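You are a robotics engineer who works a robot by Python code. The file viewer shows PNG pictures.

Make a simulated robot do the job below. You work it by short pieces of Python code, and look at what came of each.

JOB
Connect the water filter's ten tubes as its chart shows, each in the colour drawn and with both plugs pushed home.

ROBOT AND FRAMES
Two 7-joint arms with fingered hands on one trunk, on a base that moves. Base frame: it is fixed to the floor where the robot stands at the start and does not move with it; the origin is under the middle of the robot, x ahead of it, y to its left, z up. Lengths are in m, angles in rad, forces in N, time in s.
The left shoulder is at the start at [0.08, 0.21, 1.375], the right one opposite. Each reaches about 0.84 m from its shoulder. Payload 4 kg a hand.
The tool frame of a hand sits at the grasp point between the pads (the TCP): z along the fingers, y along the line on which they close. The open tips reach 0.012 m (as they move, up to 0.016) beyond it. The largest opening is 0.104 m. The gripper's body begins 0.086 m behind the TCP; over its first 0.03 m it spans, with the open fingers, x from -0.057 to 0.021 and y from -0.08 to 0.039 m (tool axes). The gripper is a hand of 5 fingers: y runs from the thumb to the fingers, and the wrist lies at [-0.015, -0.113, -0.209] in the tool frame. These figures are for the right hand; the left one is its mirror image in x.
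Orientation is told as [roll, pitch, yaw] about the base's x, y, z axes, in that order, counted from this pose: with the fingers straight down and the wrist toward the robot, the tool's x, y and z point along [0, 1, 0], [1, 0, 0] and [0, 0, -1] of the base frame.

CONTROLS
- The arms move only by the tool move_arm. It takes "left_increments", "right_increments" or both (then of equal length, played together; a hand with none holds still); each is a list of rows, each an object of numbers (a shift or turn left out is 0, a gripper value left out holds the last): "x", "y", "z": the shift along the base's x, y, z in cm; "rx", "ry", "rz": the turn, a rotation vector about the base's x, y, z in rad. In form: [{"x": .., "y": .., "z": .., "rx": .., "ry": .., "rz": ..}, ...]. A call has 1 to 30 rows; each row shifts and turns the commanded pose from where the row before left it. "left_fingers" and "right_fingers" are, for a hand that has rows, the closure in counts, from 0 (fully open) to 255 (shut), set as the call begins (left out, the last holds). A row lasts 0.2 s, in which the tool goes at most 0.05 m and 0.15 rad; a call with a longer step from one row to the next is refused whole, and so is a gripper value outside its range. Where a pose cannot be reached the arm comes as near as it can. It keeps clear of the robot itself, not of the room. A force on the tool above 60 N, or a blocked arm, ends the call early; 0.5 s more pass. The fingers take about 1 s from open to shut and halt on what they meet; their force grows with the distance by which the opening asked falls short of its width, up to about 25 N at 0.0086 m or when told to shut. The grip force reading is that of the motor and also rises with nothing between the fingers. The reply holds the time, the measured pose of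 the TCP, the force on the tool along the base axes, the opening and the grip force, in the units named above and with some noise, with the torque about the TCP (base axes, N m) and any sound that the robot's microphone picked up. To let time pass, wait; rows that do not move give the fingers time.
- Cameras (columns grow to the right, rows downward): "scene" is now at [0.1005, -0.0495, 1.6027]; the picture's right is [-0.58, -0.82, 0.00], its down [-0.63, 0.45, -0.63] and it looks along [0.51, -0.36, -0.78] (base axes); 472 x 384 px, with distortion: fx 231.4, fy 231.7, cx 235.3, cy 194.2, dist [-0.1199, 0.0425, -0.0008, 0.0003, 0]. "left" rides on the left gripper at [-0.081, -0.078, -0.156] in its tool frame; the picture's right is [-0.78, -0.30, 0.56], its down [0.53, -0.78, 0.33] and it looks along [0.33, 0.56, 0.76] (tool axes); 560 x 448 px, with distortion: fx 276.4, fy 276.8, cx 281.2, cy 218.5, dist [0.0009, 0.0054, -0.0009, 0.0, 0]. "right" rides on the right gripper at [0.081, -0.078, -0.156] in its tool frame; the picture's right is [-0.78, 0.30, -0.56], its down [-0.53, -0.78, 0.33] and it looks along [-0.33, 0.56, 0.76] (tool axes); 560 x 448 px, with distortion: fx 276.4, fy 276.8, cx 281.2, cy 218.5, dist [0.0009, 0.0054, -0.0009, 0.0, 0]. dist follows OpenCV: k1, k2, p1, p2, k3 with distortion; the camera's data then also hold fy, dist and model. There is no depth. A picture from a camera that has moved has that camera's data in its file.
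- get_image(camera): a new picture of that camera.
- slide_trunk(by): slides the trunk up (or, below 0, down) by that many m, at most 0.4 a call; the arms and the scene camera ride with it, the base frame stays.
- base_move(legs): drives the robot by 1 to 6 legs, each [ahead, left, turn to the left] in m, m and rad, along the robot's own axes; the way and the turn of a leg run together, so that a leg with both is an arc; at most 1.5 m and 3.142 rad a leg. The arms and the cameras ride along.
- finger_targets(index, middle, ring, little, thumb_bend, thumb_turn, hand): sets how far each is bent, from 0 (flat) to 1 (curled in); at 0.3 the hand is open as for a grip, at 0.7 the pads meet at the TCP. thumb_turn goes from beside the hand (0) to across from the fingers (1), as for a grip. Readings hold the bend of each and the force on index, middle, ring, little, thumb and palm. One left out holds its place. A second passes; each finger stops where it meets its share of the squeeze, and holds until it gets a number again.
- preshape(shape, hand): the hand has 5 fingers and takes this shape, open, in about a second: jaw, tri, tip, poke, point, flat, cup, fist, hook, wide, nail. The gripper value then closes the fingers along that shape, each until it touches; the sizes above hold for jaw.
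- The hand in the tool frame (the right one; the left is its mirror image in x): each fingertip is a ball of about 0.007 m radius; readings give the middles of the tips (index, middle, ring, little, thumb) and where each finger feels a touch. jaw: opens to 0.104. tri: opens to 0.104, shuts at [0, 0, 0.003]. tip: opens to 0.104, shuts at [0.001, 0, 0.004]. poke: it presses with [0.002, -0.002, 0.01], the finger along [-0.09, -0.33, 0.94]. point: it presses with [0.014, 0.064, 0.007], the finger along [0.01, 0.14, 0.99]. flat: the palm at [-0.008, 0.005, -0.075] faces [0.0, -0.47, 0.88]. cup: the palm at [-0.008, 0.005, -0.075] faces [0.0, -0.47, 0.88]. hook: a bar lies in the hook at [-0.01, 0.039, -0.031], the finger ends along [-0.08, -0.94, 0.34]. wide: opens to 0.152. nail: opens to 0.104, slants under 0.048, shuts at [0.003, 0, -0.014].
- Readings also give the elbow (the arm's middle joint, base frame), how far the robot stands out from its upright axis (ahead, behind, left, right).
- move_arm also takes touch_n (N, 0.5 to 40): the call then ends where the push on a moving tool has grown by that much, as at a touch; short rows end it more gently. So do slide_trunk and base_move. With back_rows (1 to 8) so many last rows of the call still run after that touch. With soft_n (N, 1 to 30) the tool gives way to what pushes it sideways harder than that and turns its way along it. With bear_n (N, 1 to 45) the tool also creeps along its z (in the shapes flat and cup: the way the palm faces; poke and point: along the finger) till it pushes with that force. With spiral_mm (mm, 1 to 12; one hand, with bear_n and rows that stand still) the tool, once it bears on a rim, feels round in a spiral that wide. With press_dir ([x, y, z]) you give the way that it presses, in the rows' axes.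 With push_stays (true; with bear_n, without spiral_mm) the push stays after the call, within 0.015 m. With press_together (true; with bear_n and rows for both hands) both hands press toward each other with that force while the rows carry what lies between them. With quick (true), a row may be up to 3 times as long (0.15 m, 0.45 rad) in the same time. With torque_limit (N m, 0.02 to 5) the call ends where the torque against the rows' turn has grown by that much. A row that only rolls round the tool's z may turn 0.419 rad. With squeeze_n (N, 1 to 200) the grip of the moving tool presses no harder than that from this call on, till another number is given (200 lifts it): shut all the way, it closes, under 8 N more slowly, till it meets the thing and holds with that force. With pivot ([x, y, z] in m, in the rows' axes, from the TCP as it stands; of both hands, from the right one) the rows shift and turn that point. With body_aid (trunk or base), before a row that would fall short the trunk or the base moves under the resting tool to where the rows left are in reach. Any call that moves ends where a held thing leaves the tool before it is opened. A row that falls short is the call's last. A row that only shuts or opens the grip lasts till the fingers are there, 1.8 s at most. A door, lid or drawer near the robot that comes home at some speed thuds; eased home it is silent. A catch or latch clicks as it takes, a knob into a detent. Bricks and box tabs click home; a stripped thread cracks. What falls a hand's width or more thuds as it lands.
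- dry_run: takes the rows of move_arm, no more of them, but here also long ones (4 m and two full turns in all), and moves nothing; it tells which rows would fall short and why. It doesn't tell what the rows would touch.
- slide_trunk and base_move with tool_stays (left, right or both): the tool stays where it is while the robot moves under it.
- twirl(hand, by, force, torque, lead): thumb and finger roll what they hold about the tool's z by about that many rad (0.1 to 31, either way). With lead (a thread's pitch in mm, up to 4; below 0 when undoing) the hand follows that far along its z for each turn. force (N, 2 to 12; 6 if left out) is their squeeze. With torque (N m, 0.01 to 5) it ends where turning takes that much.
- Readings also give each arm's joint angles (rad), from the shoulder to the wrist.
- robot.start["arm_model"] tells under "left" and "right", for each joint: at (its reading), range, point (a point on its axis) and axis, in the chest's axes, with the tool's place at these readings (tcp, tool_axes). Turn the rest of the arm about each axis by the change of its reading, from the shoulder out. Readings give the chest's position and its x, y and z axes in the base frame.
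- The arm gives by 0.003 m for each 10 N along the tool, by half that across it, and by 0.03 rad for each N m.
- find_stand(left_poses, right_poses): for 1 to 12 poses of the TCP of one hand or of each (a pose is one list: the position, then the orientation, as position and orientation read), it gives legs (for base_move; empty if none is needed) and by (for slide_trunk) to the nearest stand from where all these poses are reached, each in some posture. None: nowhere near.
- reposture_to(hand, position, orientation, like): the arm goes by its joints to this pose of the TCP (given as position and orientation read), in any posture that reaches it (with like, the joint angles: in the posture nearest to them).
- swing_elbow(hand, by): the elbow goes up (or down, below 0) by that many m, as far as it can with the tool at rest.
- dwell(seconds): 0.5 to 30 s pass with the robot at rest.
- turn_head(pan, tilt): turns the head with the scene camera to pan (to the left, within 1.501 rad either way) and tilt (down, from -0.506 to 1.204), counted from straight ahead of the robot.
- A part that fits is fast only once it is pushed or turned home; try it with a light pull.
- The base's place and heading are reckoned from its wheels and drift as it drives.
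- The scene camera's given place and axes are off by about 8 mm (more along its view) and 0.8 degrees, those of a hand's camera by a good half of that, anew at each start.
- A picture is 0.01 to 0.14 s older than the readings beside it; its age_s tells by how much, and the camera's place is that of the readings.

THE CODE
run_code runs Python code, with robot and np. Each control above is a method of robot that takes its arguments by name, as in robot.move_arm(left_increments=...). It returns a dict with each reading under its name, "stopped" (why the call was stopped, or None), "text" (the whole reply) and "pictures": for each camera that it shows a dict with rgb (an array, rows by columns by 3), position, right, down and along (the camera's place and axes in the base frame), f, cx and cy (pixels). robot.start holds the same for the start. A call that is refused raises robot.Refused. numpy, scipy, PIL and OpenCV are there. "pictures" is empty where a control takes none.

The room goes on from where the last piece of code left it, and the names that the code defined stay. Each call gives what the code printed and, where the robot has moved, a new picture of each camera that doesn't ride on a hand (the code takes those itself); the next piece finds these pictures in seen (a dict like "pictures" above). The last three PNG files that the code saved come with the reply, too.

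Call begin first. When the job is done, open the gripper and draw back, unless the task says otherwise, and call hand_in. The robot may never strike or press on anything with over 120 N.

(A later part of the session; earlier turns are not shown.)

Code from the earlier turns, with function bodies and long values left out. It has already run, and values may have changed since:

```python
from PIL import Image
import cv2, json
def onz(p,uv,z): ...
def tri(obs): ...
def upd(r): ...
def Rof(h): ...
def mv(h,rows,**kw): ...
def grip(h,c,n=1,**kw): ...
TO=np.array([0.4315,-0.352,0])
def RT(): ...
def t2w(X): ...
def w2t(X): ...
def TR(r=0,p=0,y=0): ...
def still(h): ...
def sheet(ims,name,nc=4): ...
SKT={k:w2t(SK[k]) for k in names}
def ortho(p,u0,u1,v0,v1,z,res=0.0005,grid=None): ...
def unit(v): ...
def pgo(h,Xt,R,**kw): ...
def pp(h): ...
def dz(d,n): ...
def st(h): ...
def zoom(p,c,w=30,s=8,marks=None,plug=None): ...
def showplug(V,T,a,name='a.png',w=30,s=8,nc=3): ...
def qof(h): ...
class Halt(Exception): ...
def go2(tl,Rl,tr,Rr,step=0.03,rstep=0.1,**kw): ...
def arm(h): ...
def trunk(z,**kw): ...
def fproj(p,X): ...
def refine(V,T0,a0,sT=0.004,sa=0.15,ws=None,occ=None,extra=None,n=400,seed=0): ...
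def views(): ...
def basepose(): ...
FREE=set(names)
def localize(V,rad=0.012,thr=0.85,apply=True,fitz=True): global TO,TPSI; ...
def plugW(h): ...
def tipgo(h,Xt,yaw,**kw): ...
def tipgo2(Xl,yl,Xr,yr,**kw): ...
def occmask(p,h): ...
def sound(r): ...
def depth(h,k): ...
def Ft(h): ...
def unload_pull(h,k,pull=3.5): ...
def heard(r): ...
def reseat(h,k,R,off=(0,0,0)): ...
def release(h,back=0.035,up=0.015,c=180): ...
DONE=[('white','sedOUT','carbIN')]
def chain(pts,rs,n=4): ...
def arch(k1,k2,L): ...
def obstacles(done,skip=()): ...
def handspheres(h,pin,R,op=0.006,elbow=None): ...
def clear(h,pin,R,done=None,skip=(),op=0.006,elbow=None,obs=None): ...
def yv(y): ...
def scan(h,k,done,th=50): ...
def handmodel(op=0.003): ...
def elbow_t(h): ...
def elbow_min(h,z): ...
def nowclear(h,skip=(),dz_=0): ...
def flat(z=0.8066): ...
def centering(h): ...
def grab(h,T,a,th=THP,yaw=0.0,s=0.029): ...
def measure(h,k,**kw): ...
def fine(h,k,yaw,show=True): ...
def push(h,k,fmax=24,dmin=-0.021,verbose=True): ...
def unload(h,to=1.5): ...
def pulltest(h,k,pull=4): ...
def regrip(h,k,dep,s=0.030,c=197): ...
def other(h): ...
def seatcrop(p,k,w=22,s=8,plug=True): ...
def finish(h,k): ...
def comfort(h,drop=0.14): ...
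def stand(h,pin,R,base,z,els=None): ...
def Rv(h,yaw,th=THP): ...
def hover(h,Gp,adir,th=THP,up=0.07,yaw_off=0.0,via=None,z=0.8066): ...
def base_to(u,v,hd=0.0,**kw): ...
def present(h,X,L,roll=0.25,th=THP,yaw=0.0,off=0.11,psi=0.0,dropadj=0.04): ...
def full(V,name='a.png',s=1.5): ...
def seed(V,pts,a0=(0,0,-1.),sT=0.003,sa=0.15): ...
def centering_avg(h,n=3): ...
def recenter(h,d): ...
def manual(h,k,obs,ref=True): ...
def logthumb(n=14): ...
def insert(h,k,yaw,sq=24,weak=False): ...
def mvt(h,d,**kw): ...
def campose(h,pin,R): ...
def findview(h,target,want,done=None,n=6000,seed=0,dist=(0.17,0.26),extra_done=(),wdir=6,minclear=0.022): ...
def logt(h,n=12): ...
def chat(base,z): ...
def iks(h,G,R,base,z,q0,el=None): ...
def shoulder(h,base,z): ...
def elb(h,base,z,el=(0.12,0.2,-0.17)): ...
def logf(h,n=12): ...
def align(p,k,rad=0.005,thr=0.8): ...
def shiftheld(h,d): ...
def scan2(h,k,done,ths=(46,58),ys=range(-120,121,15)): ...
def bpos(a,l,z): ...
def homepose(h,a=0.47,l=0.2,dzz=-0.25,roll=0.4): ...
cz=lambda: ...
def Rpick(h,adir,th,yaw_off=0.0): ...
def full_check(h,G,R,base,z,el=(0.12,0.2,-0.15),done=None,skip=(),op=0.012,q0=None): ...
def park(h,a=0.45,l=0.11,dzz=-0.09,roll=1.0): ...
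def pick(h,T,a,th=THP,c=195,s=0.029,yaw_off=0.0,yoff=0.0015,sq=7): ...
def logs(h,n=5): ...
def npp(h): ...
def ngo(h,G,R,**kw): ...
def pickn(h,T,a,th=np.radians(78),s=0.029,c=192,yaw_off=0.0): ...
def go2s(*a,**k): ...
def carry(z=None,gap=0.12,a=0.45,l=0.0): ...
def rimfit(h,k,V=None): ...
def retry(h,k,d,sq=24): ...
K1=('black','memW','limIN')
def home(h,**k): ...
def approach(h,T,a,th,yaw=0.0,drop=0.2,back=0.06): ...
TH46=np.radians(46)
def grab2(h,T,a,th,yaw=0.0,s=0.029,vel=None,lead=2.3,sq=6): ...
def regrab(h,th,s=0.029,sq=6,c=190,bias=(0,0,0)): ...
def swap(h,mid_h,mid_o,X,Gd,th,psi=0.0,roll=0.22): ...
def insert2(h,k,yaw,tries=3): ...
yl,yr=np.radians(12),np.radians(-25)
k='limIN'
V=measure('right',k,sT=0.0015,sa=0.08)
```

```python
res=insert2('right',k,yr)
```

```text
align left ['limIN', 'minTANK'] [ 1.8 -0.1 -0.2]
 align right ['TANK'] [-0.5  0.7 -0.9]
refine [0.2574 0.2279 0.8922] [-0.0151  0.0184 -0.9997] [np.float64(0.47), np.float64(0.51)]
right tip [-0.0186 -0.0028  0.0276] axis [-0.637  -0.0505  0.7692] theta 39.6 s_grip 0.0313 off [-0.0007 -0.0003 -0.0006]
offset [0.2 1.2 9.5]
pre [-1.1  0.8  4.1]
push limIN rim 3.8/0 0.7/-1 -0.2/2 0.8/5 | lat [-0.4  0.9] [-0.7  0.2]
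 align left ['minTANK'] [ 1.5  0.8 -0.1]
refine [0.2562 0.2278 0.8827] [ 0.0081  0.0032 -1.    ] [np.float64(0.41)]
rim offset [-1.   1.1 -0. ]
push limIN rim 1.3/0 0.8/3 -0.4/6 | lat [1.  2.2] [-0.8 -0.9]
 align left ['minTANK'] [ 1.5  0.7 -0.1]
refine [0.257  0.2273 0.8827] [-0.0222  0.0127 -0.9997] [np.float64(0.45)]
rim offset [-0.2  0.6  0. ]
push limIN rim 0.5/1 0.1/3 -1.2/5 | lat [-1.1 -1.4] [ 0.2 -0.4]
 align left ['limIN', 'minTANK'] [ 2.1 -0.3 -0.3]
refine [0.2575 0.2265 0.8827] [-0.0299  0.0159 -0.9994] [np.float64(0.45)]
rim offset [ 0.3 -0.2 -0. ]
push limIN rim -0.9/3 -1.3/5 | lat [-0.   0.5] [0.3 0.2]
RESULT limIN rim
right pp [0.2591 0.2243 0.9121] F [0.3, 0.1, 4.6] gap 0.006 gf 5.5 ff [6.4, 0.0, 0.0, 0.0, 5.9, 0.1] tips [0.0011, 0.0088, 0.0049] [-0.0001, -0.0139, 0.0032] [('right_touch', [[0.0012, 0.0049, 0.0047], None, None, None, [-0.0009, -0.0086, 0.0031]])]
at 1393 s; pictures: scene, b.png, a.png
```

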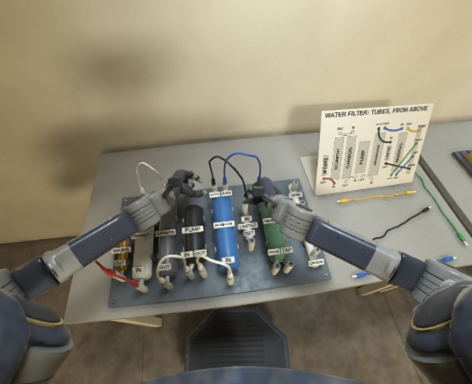

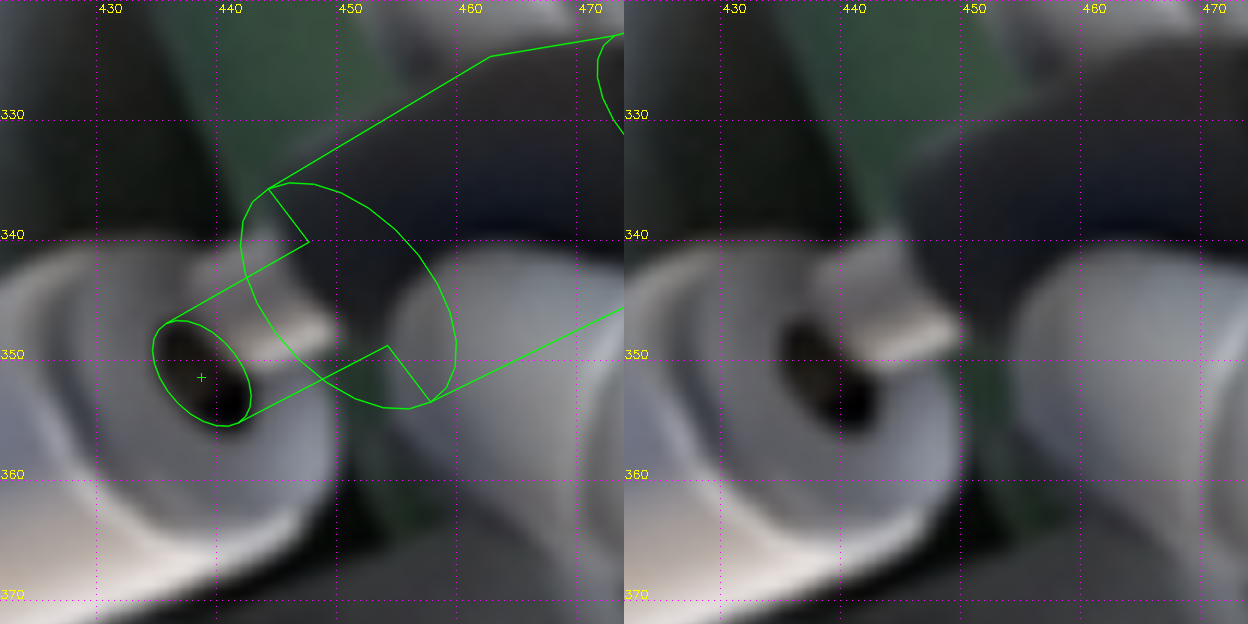

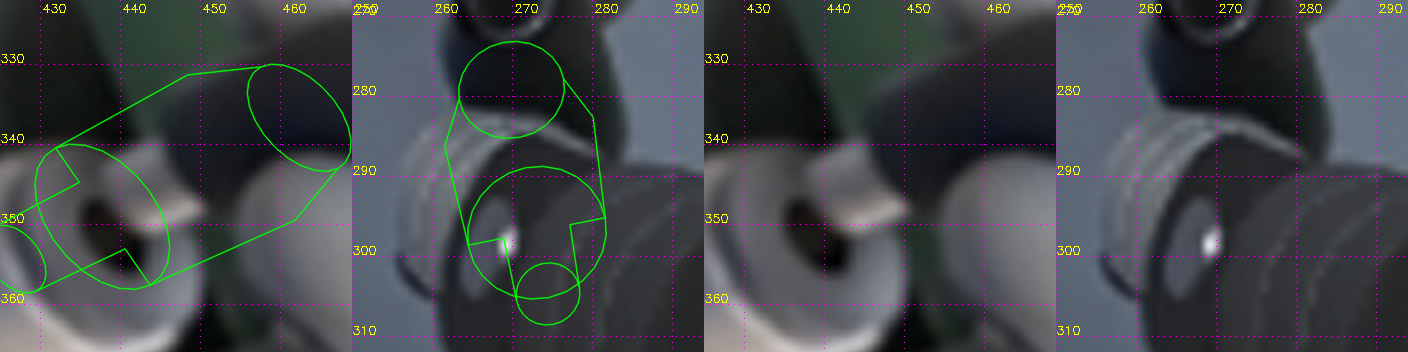

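```python
def rimfit(h,k,V=None,uv=None):
    V=V or views(); o=0 if h=='right' else 1; p=align(V[o],k); T,a=plugW(h); zs=t2w(SKT[k])[2]; T=T.copy(); T[2]=zs
    if uv is not None: T=onz(p,uv,zs)
    oc=occmask(p,h).copy(); an=np.linspace(0,2*np.pi,24); ring=fproj(p,t2w(SKT[k])+0.0052*np.c_[np.cos(an),np.sin(an),0*an])
    m=np.zeros(oc.shape,np.uint8); cv2.fillPoly(m,[np.round(ring).astype(np.int32)],1); oc=np.maximum(oc,m.astype(oc.dtype))
    T,a=refine([p],T,a,sT=0.002 if uv is None else 0.0008,sa=0.04,occ=[oc],extra=lambda T,a:0.05*((T[2]-zs)/0.0003)**2,n=500)
    d=w2t(T)-SKT[k]; print('rim offset',np.round(d*1000,1))
    c=fproj(p,(T-a*0.012)[None])[0]; sheet([zoom(p,c,26,12,plug=(T,a),marks=[t2w(SKT[k])]),zoom(p,c,26,12)],'b.png',2)
    return d
V=views(); p=align(V[0],k); print(np.round((w2t(onz(p,(442.3,345.8),t2w(SKT[k])[2]))-SKT[k])*1000,1)); d=rimfit('right',k,V,uv=(442.3,345.8))
```

```text
 align left ['limIN', 'minTANK'] [ 2.1 -0.4 -0.3]
[ 4.  -5.3 -0. ]
 align left ['limIN', 'minTANK'] [ 2.1 -0.4 -0.3]
refine [0.2604 0.2214 0.8827] [ 0.0088 -0.0047 -0.9999] [np.float64(0.34)]
rim offset [ 3.1 -5.3 -0. ]
at 1393 s; pictures: b.png
```

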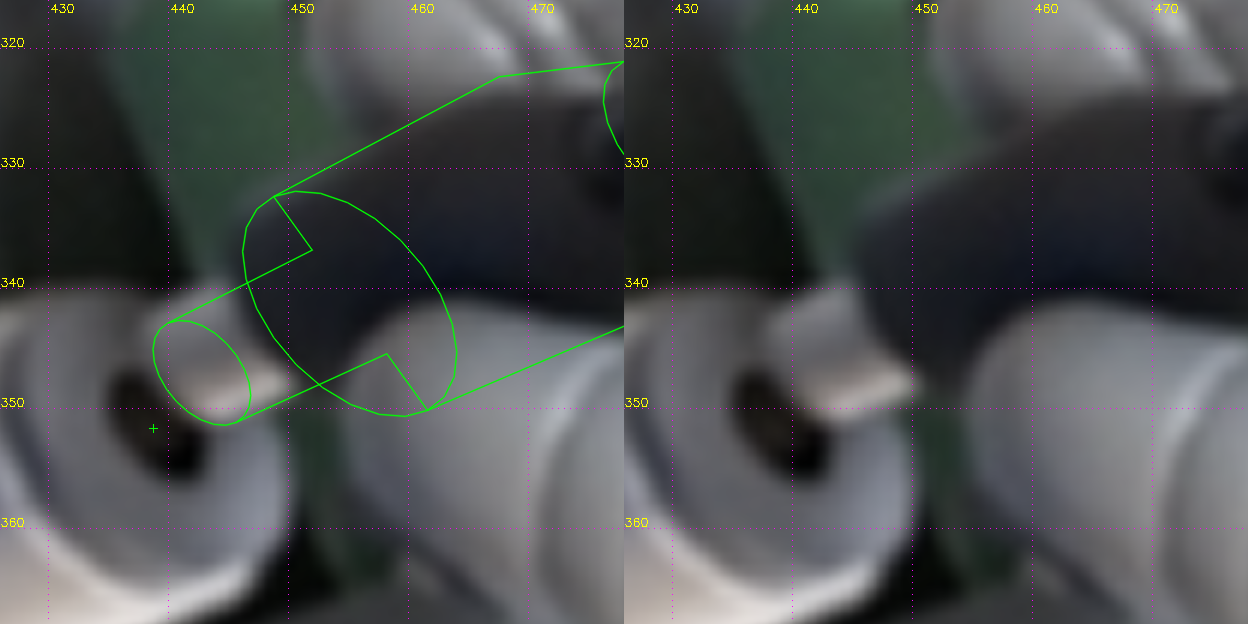

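```python
res=retry('right',k,np.array([0.0035,-0.0047,0])); print(res); st('right')
V=views(); sheet([seatcrop(p,k,w=24,s=10,plug=False) for p in V[:2]],'a.png',2)
```

```text
push limIN force 0.4/1 -1.5/0 -2.9/2 -3.5/2 -4.0/4 -4.5/6 -6.5/7 | lat [ 1.6 -1.1] [-0.2 -0.8]
push limIN snap -8.1/6 -10.8/6 -11.3/9 -11.4/12 -11.5/13 -13.2/14 -13.5/14 -16.9/12 heard: snap | lat [ 0.2 -2. ] [-0.5 -2.4]
pull limIN F -4.2 moved mm 0.8 depth -15.1 
push limIN force -15.3/-1 -15.4/4 -15.7/7 -16.6/10 -16.9/13 -17.7/15 | lat [ 0.5 -2.2] [-0.8 -1.6]
snap
right pp [0.2563 0.2268 0.8971] F [0.5, -0.7, -0.5] gap 0.0044 gf 24.3 ff [24.7, 0.0, 0.0, 0.0, 24.0, 0.0] tips [0.0011, 0.0089, 0.0044] [-0.0001, -0.012, 0.0036] [('right_touch', [[0.0013, 0.005, 0.0039], None, None, None, [0.0002, -0.0072, 0.0029]])]
at 1409 s; pictures: scene, a.png
```

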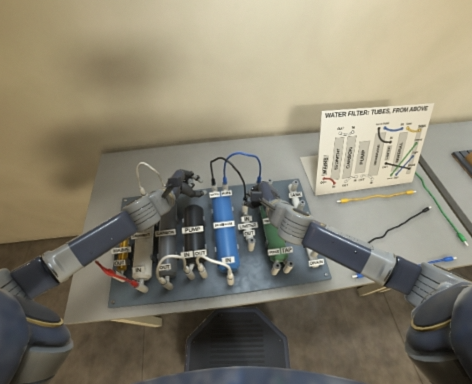

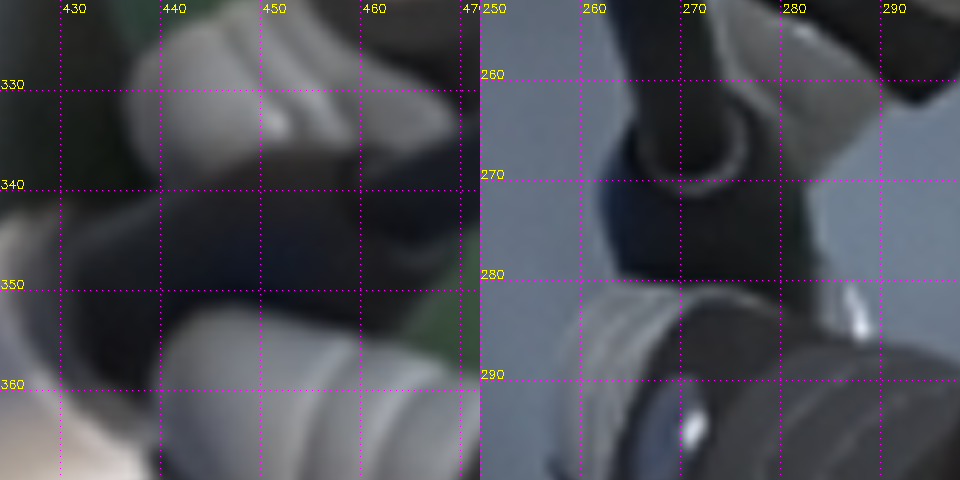

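```python
release('right',back=0.04,up=0.02); FREE.discard(k); DONE.append(K1)
go2(pp('left')+[0,0.01,0.04],Rof('left'),pp('right')+[0,-0.02,0.04],Rof('right'),step=0.02)
trunk(1.45); home('left',dzz=-0.27); home('right',dzz=-0.27)
base_to(-0.36,-0.08,0.0); still('left'); V=views(); localize(V,rad=0.015); print(basepose(),pp('left'),pp('right'))
full(V)
```

```text
base [-0.364 -0.076 -0.002]
loc n 13 d [-0.0019 -0.0005  0.0019 -0.0008] med 0.32 max 0.77 TOz 0.0007
(np.float64(-0.36166207740145373), np.float64(-0.07562602619067853), np.float64(-0.001345562398661737)) [0.1089 0.1237 1.177 ] [ 0.1127 -0.2759  1.1791]
at 1426 s; pictures: scene, a.png
```

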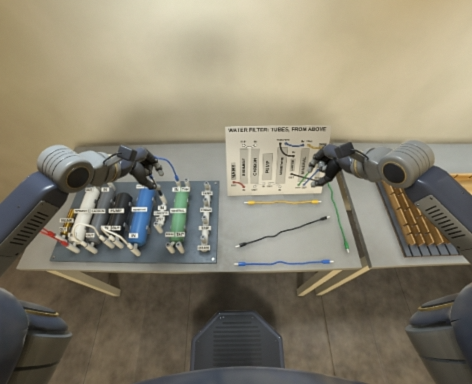

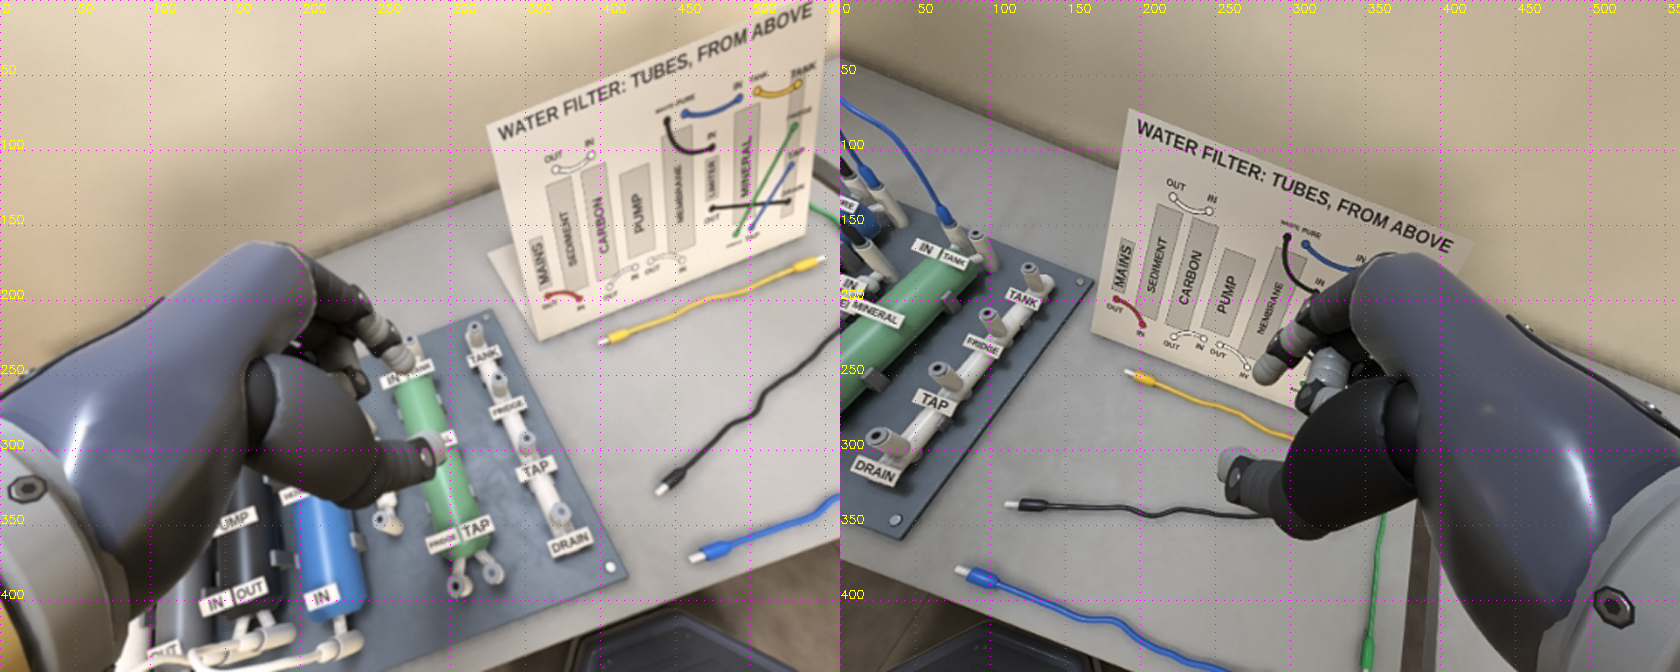

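```python
im1=ortho(V[0],-0.05,0.36,-0.55,0.02,0.8035,res=0.0007,grid=0.05); im2=ortho(V[1],-0.05,0.36,-0.55,0.02,0.8035,res=0.0007,grid=0.05)
sheet([im1,im2],'a.png',2)
for p,uv in [(V[0],(360,227)),(V[0],(537,156)),(V[1],(167,221))]: print('chart foot',w2t(onz(p,uv,0.8007)))
for p,uv in [(V[0],(399,228)),(V[0],(419,222)),(V[1],(190,247)),(V[1],(209,255))]: print('yellow',w2t(onz(p,uv,0.8072)))
X,e=tri([(V[0],(360,227)),(V[1],(167,221))]); print(w2t(X)); X,e=tri([(V[0],(324,84)),(V[1],(193,72))]); print(w2t(X))
Image.fromarray(cv2.resize(V[0]['rgb'][0:240,315:555],None,fx=4,fy=4,interpolation=cv2.INTER_CUBIC)).save('b.png')
```

```text
chart foot [ 0.2979 -0.0462  0.8   ]
chart foot [ 0.3055 -0.4668  0.8   ]
chart foot [ 0.2965 -0.0411  0.8   ]
yellow [ 0.2601 -0.1159  0.8065]
yellow [ 0.2567 -0.159   0.8065]
yellow [ 0.2582 -0.1156  0.8065]
yellow [ 0.2573 -0.1586  0.8065]
[ 0.2937 -0.0441  0.8075]
[ 0.4448 -0.0402  1.0644]
at 1426 s; pictures: a.png, b.png
```

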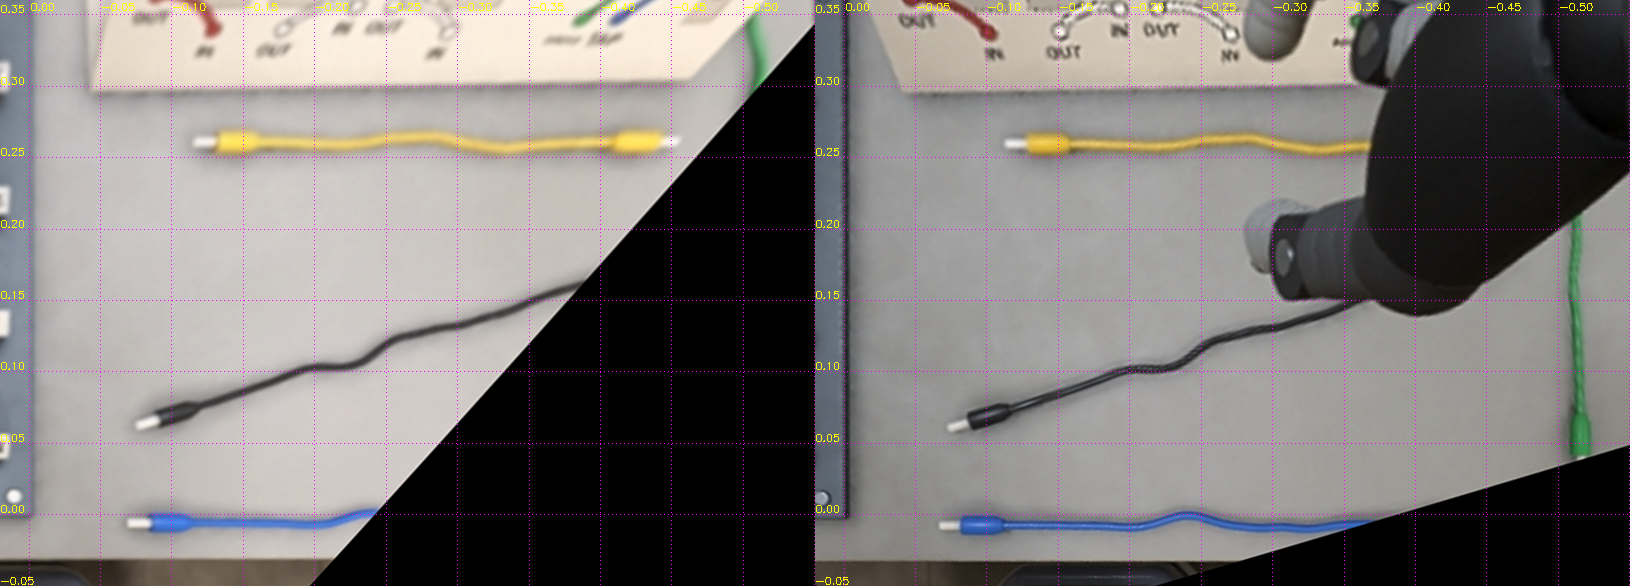

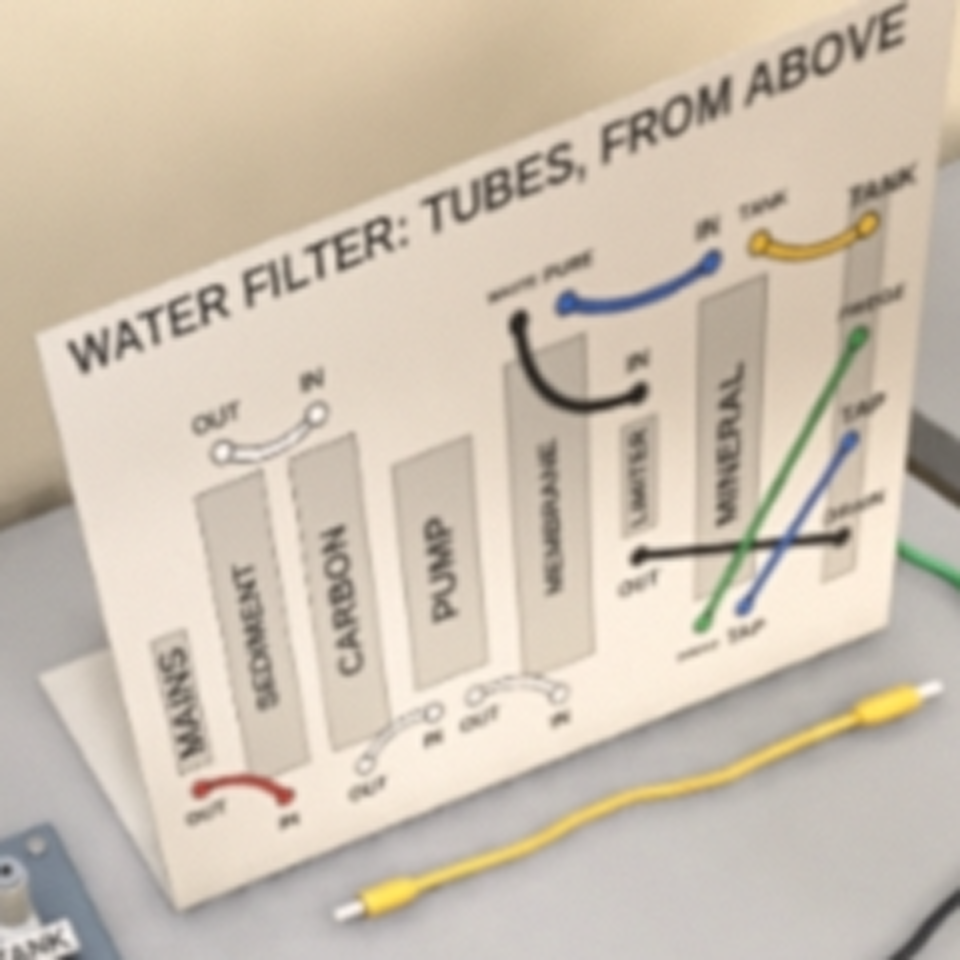

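```python
park('right',a=0.42,l=0.27,dzz=-0.12)
base_to(-0.29,-0.27,0.0); comfort('left',0.12); trunk(1.32); still('left'); V=views(); localize(V,rad=0.012); print(pp('left'),pp('right'))
THR=np.radians(62); grip('left',203,1,squeeze_n=4)
V,T,a=hover('left',[0.252,-0.145],[0.0,1,0],th=THR,up=0.06,via=([0.22,-0.12,0.96],Rpick('left',[0.0,1,0],np.radians(75))))
R=Rpick('left',[0,1,0],THR); X,r_,tg=handspheres('left',np.array([0.258,-0.145,0.809]),R,0.004)
dch=((0.2937+(X[:,2]-0.8075)*0.588)-X[:,0])*0.862-r_; print('chart clearance',dch.min(),tg[dch.argmin()])
```

```text
base [-0.285 -0.274  0.004]
loc n 8 d [-0.0015 -0.003  -0.0015  0.0039] med 0.25 max 0.65 TOz -0.0008
[ 0.1816 -0.0693  1.0487] [ 0.1306 -0.5407  1.2023]
clear (0.006, 'index', 'chart')
left q [ 0.288  0.993 -1.794  1.244  0.265 -1.386  1.173] sh [-0.2097 -0.058   1.3209] el [0.0278 0.0331 1.1607] wr [ 0.1371 -0.23    1.0645]
now (0.007, 'index', 'chart')
refine [ 0.2593 -0.1135  0.8067] [0.0257 0.9997 0.    ] [np.float64(0.49)]
chart clearance 0.006603596074947831 index
at 1437 s; pictures: scene, a.png
```

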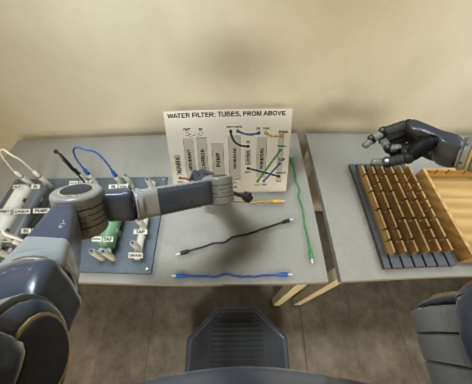

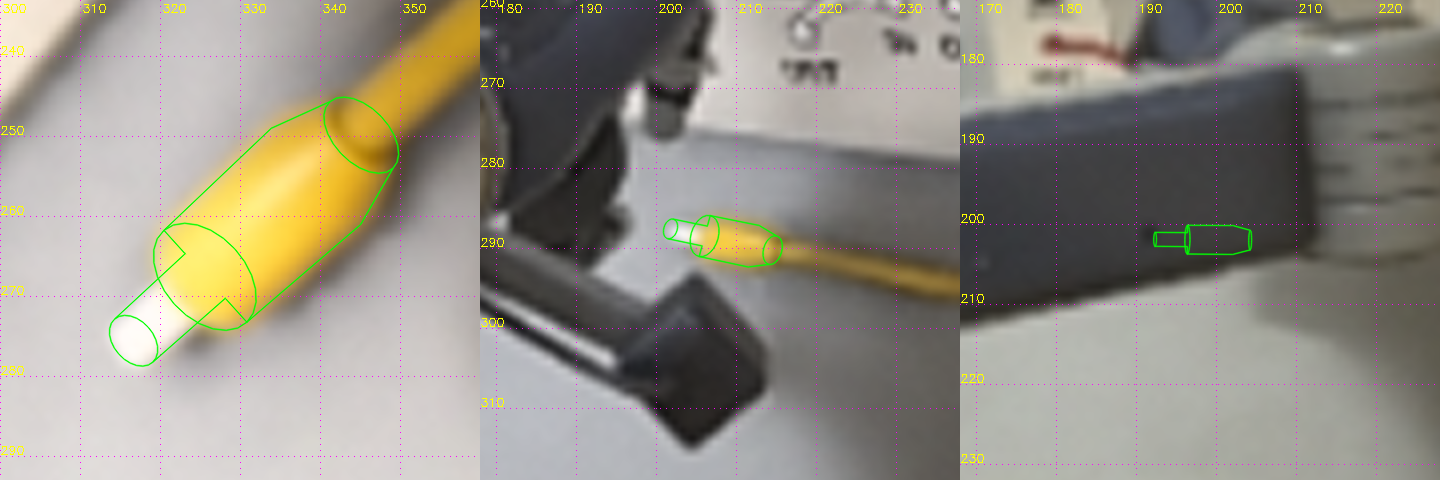

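```python
h='left'; at=a@RT(); at[2]=0; R=Rpick(h,at,THR); G=w2t(T-a*0.029)
r=pgo(h,[G[0]-0.001,G[1],0.835],R,step=0.01,touch_n=2); r=pgo(h,[G[0],G[1],0.8135],R,step=0.004,touch_n=2); st(h)
r=mv(h,dz(-0.0005,16),touch_n=1.5); print(pp(h)); st(h)
grip(h,255,1,squeeze_n=4); st(h)
pgo(h,pp(h)+[-0.002,0,0.003],R,step=0.003)
try: pgo(h,pp(h)+[-0.065,-0.012,0.0],R,step=0.01)
except Halt as e: print(e)
mv(h,dz(-0.001,3),touch_n=1.5); grip(h,190,1,squeeze_n=4); pgo(h,pp(h)+[0,0,0.06],R,step=0.015)
upd(robot.preshape(shape='nail',hand='left')); grip('left',197,1,squeeze_n=5)
V=views(); full(V)
```

```text
left pp [ 0.2588 -0.1427  0.8137] F [-0.5, 0.2, 0.1] gap 0.0203 gf 0.1 ff [0.0, 0.0, 0.0, 0.0, 0.0, 0.0] tips [-0.001, 0.0176, 0.0037] [0.0, -0.0191, 0.003] [('left_touch', [[-0.0007, 0.0056, 0.0042], None, None, None, [-0.0007, -0.0079, 0.0043]])]
STOPPED stopped in row 11 (left hand): the force on the tool changed by as much as was asked; the commanded pose now lies on the row's line, as far along as the tool got
[ 0.258  -0.1432  0.8104]
left pp [ 0.258  -0.1432  0.8104] F [-0.1, 0.4, -0.6] gap 0.0234 gf 0.2 ff [0.0, 0.0, 0.0, 0.1, 0.0, 0.1] tips [-0.0007, 0.0165, 0.0027] [0.0, -0.0191, 0.003] [('left_touch', [[-0.0007, 0.0056, 0.0042], None, None, None, [-0.0007, -0.0079, 0.0043]])]
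left pp [ 0.2583 -0.1434  0.8108] F [0.6, -1.8, 1.1] gap 0.0098 gf 4.2 ff [3.5, 0.0, 0.0, 0.1, 3.4, 0.0] tips [-0.0011, 0.0124, 0.004] [-0.0009, -0.0106, 0.0025] [('left_touch', [[-0.0003, 0.007, 0.0041], None, None, None, [-0.0007, -0.0049, 0.0031]])]
STOPPED stopped in row 3 (left hand): the force on the tool changed by as much as was asked; the commanded pose now lies on the row's line, as far along as the tool got
at 1455 s; pictures: scene, a.png
```

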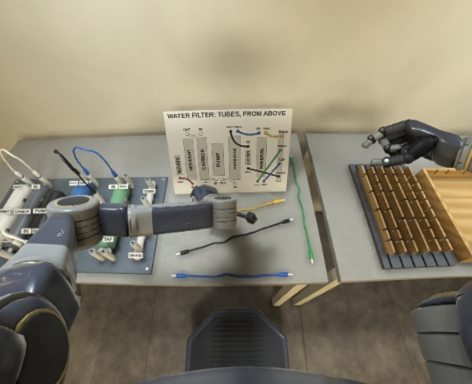

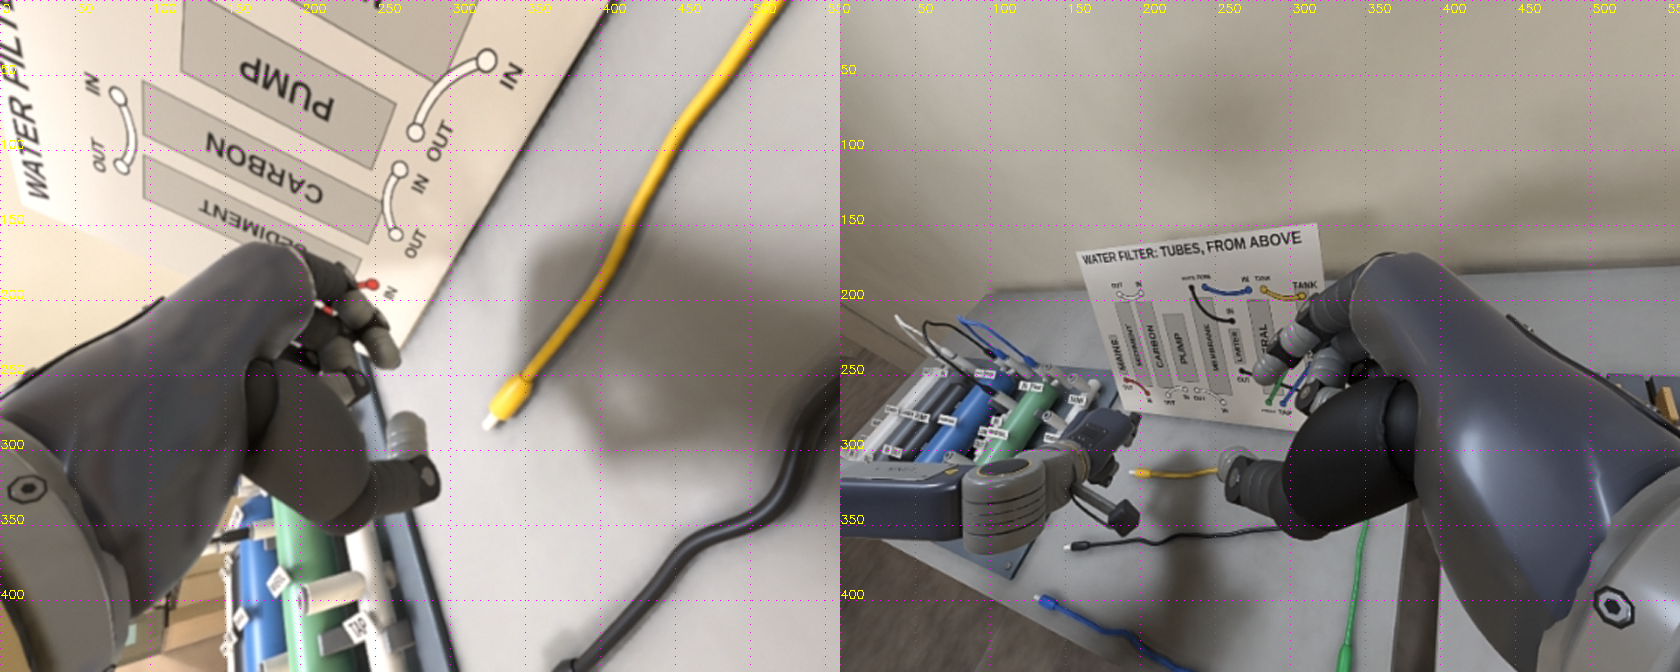

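```python
def flatfit(p,tip,rear,z=0.8066):
    T=onz(p,tip,z+TO[2]); Q=onz(p,rear,z+TO[2]); a=unit(T-Q)
    T,a=refine([p],T,a,sT=0.002,sa=0.06,extra=flat(z)); return T,a
T,a=flatfit(V[0],(324,284),(351,250)); showplug(V,T,a)
THR=np.radians(85); pickn(h,T,a,th=THR,s=0.028,c=197); grip(h,255,1,squeeze_n=12); logs(h,4); arm(h)
```

```text
refine [ 0.1913 -0.1235  0.8066] [-0.0927  0.9957 -0.0009] [np.float64(0.49)]
clear (0.018, 'curl', 'table')
STOPPED stopped in row 15 (left hand): the force on the tool changed by as much as was asked; the commanded pose now lies on the row's line, as far along as the tool got
touch z 0.8094970844907096
left pp [ 0.1965 -0.1475  0.7899] F [1.2, 0.0, 3.5] gap 0.0087 gf 5.3 ff [7.5, 0.0, 0.0, 0.0, 4.8, 0.1] tips [-0.0041, 0.01, -0.0141] [-0.0035, -0.012, -0.0152] [('left_touch', [[-0.005, 0.0093, -0.0112], None, None, None, [-0.0024, -0.007, -0.0149]])]
left pp [ 0.1956 -0.1503  0.8029] F [-0.1, -0.3, 0.2] gap 0.0084 gf 5.1 ff [4.0, 0.0, 0.0, 0.0, 4.1, 0.0] tips [-0.0041, 0.01, -0.0141] [-0.0035, -0.012, -0.0152] [('left_touch', [[-0.0043, 0.0047, -0.0136], None, None, None, [-0.003, -0.007, -0.0156]])]
left fi [10.2 10.2 10.3 10.2] ft [10.1 10.2 10.2 10.3] c [0.7 0.3]
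left q [ 0.668  0.787 -1.936  1.403  0.079 -1.08   1.412] sh [-0.2097 -0.0586  1.3225] el [-0.0508  0.0909  1.1157] wr [ 0.0804 -0.1616  1.0186]
at 1466 s; pictures: scene, a.png
```

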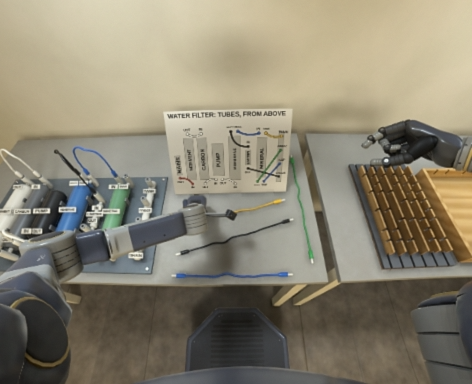

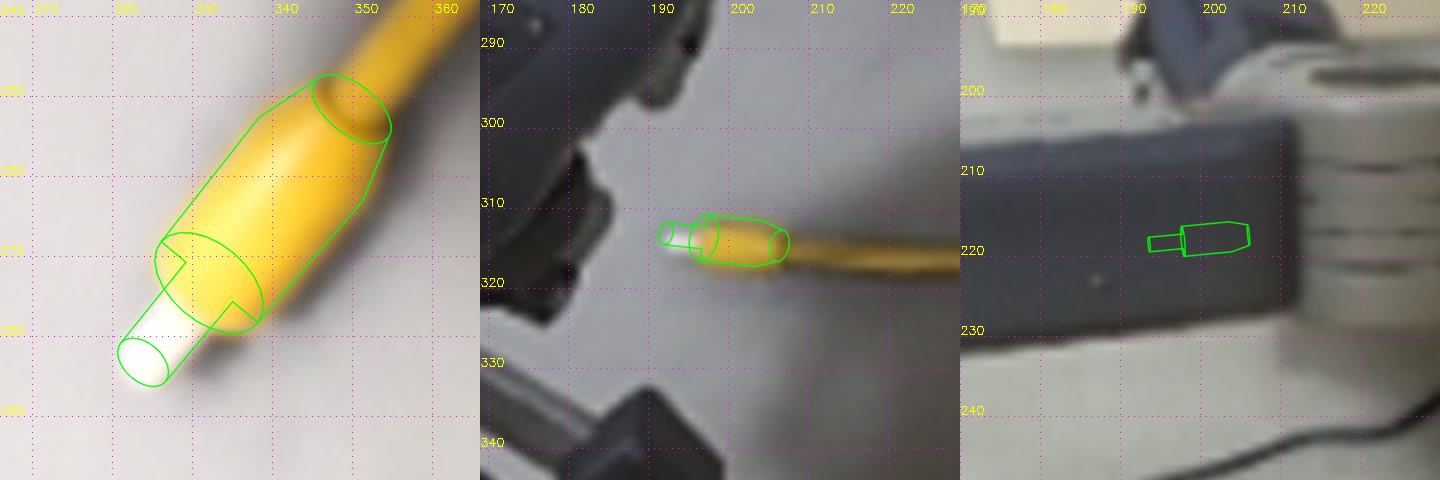

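```python
grip(h,255,1,squeeze_n=8); logs(h,2); R=Rof(h)
ngo(h,[0.19,-0.18,0.90],R,step=0.025); ngo(h,[0.19,-0.23,0.99],R,step=0.025)
trunk(1.44); ngo(h,[0.18,-0.18,1.27],TR(0.0,-0.25,0),step=0.02,rstep=0.05); comfort(h,0.1); logs(h,3); arm(h); upd(robot.dwell(seconds=2.0))
V=views(); full(V)
```

```text
left fi [8.9 8. ] ft [8.8 8. ] c [ 0.1 -0.8]
left fi [7.1 7.1 7.2] ft [7.2 7.1 7.1] c [-0.6  0.4]
left q [ 0.627  1.185 -1.388  2.142  0.44  -1.688  1.211] sh [-0.2101 -0.0579  1.4429] el [0.002  0.1206 1.3266] wr [ 0.0209 -0.1594  1.4346]
at 1477 s; pictures: scene, a.png
```

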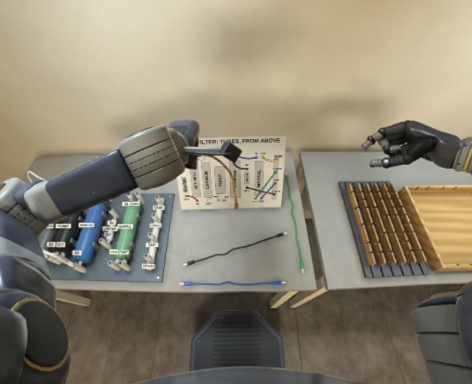

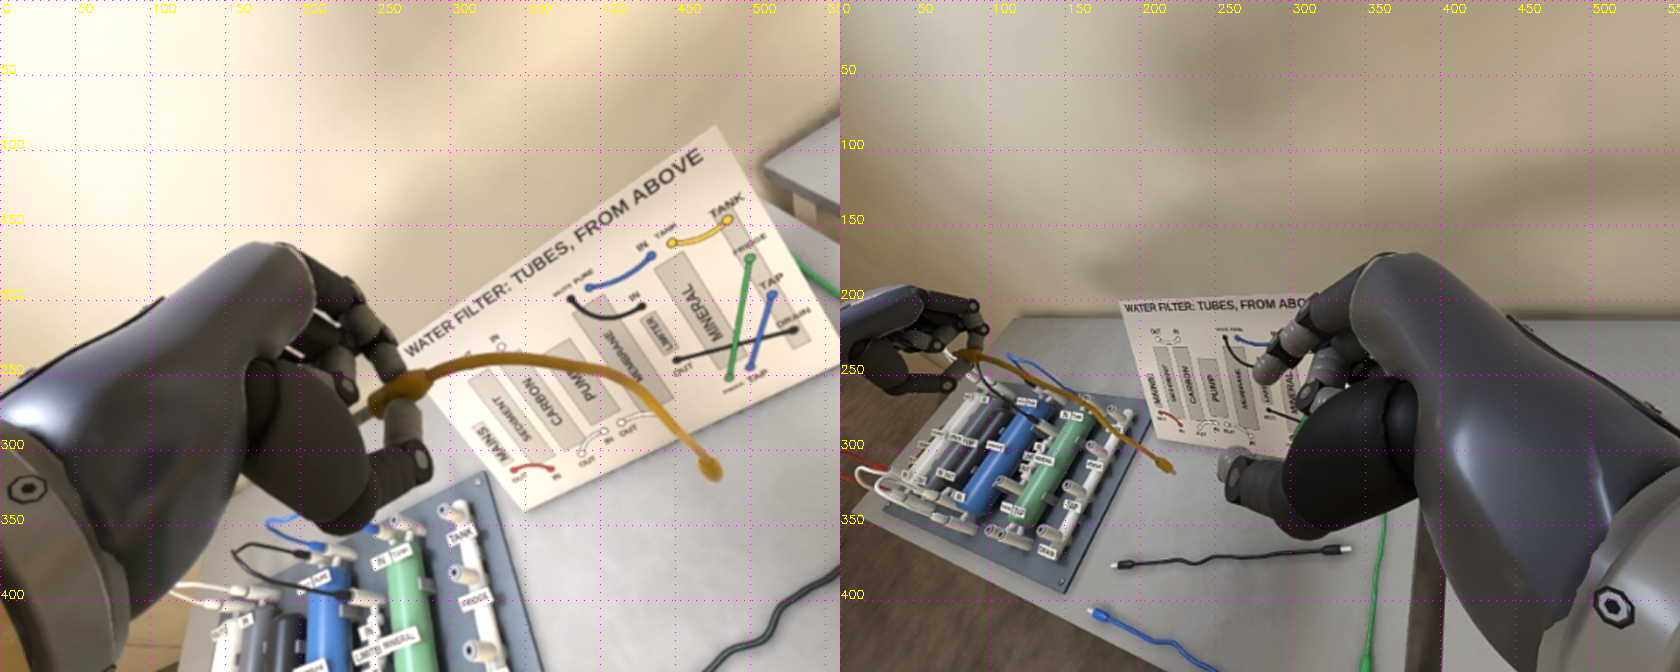

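```python
T,a=seed(V,{0:(474,312),1:(216,310),2:(236,206)},sT=0.004)
V,T,a=approach('right',T,a,TH46)
V=grab2('right',T,a,TH46); arm('right'); logs('left',1)
```

```text
[ 0.181  -0.2736  1.0321] [0.0005 0.0003 0.0006]
refine [ 0.1821 -0.2728  1.0056] [ 0.0359  0.0215 -0.9991] [np.float64(0.55), np.float64(0.61), np.float64(0.56)]
right q [ 1.236  0.812 -1.991  1.655  0.913 -0.353  0.855] sh [-0.2084 -0.4778  1.4414] el [-0.1521 -0.6947  1.241 ] wr [ 0.0657 -0.4954  1.1839]
refine [ 0.1817 -0.2732  1.0046] [ 0.0353  0.0123 -0.9993] [np.float64(0.56), np.float64(0.61), np.float64(0.57)]
refine [ 0.1814 -0.2729  1.003 ] [ 0.0253  0.0081 -0.9996] [np.float64(0.52), np.float64(0.55), np.float64(0.51)]
adj [-0.0006  0.0008 -0.0013] seen drift [-0.1  0.1 -0.6]
closed after 2.2 s
right fi [6.4 6.3 6.4 6.3 6.3] ft [6.3 6.3 6.3 6.3 6.3] c [-1.3 -0.3]
right q [ 1.166  0.557 -1.892  1.593  0.661 -0.407  0.873] sh [-0.2088 -0.4779  1.4418] el [-0.1616 -0.6361  1.1906] wr [ 0.0621 -0.4371  1.163 ]
left fi [7.5] ft [7.6] c [-1.   0.1]
at 1492 s; pictures: scene, a.png
```

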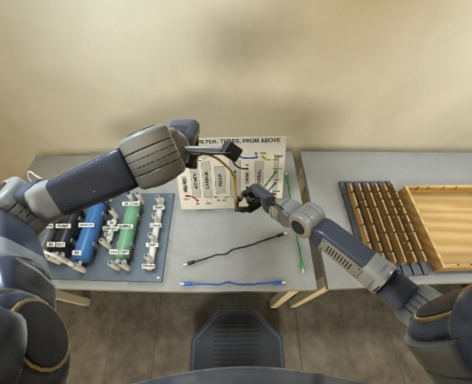

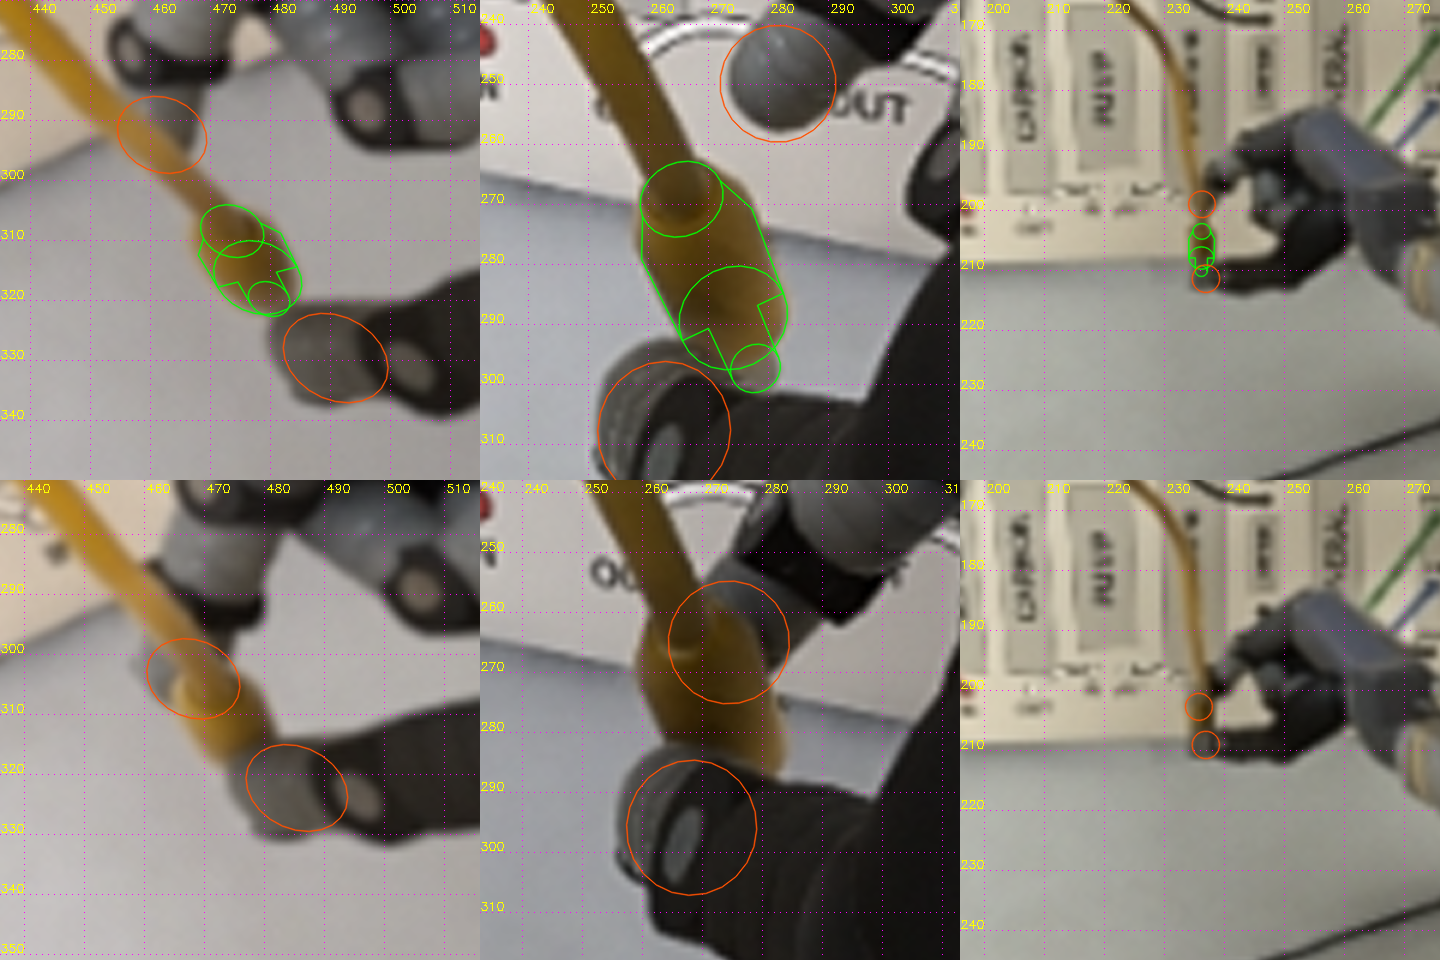

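```python
V=swap('right',[0.21,-0.35,1.16],[0.21,-0.14,1.21],[0.24,-0.28,1.28],[0.24,-0.14,1.09],TH46); full(V)
```

```text
right q [ 0.161  1.653 -1.478  1.527  0.96  -1.7    1.223] sh [-0.206  -0.4766  1.4432] el [ 0.0862 -0.5437  1.4657] wr [ 0.1246 -0.2467  1.4923]
left q [ 1.187  0.614 -1.428  1.536  1.222 -0.801  0.283] sh [-0.2067 -0.0566  1.4424] el [-0.1617  0.1084  1.1952] wr [0.1254 0.0249 1.2275]
right fi [6.1 6. ] ft [6.2 6.1] c [-1.  -0.3]
right fi [5.8 5.7] ft [5.8 5.8] c [-0.8  1. ]
left q [ 1.26   0.648 -1.367  1.382  1.442 -0.88  -0.007] sh [-0.2068 -0.0566  1.4424] el [-0.1715  0.1182  1.2004] wr [0.1283 0.0963 1.2074]
at 1507 s; pictures: scene, a.png
```

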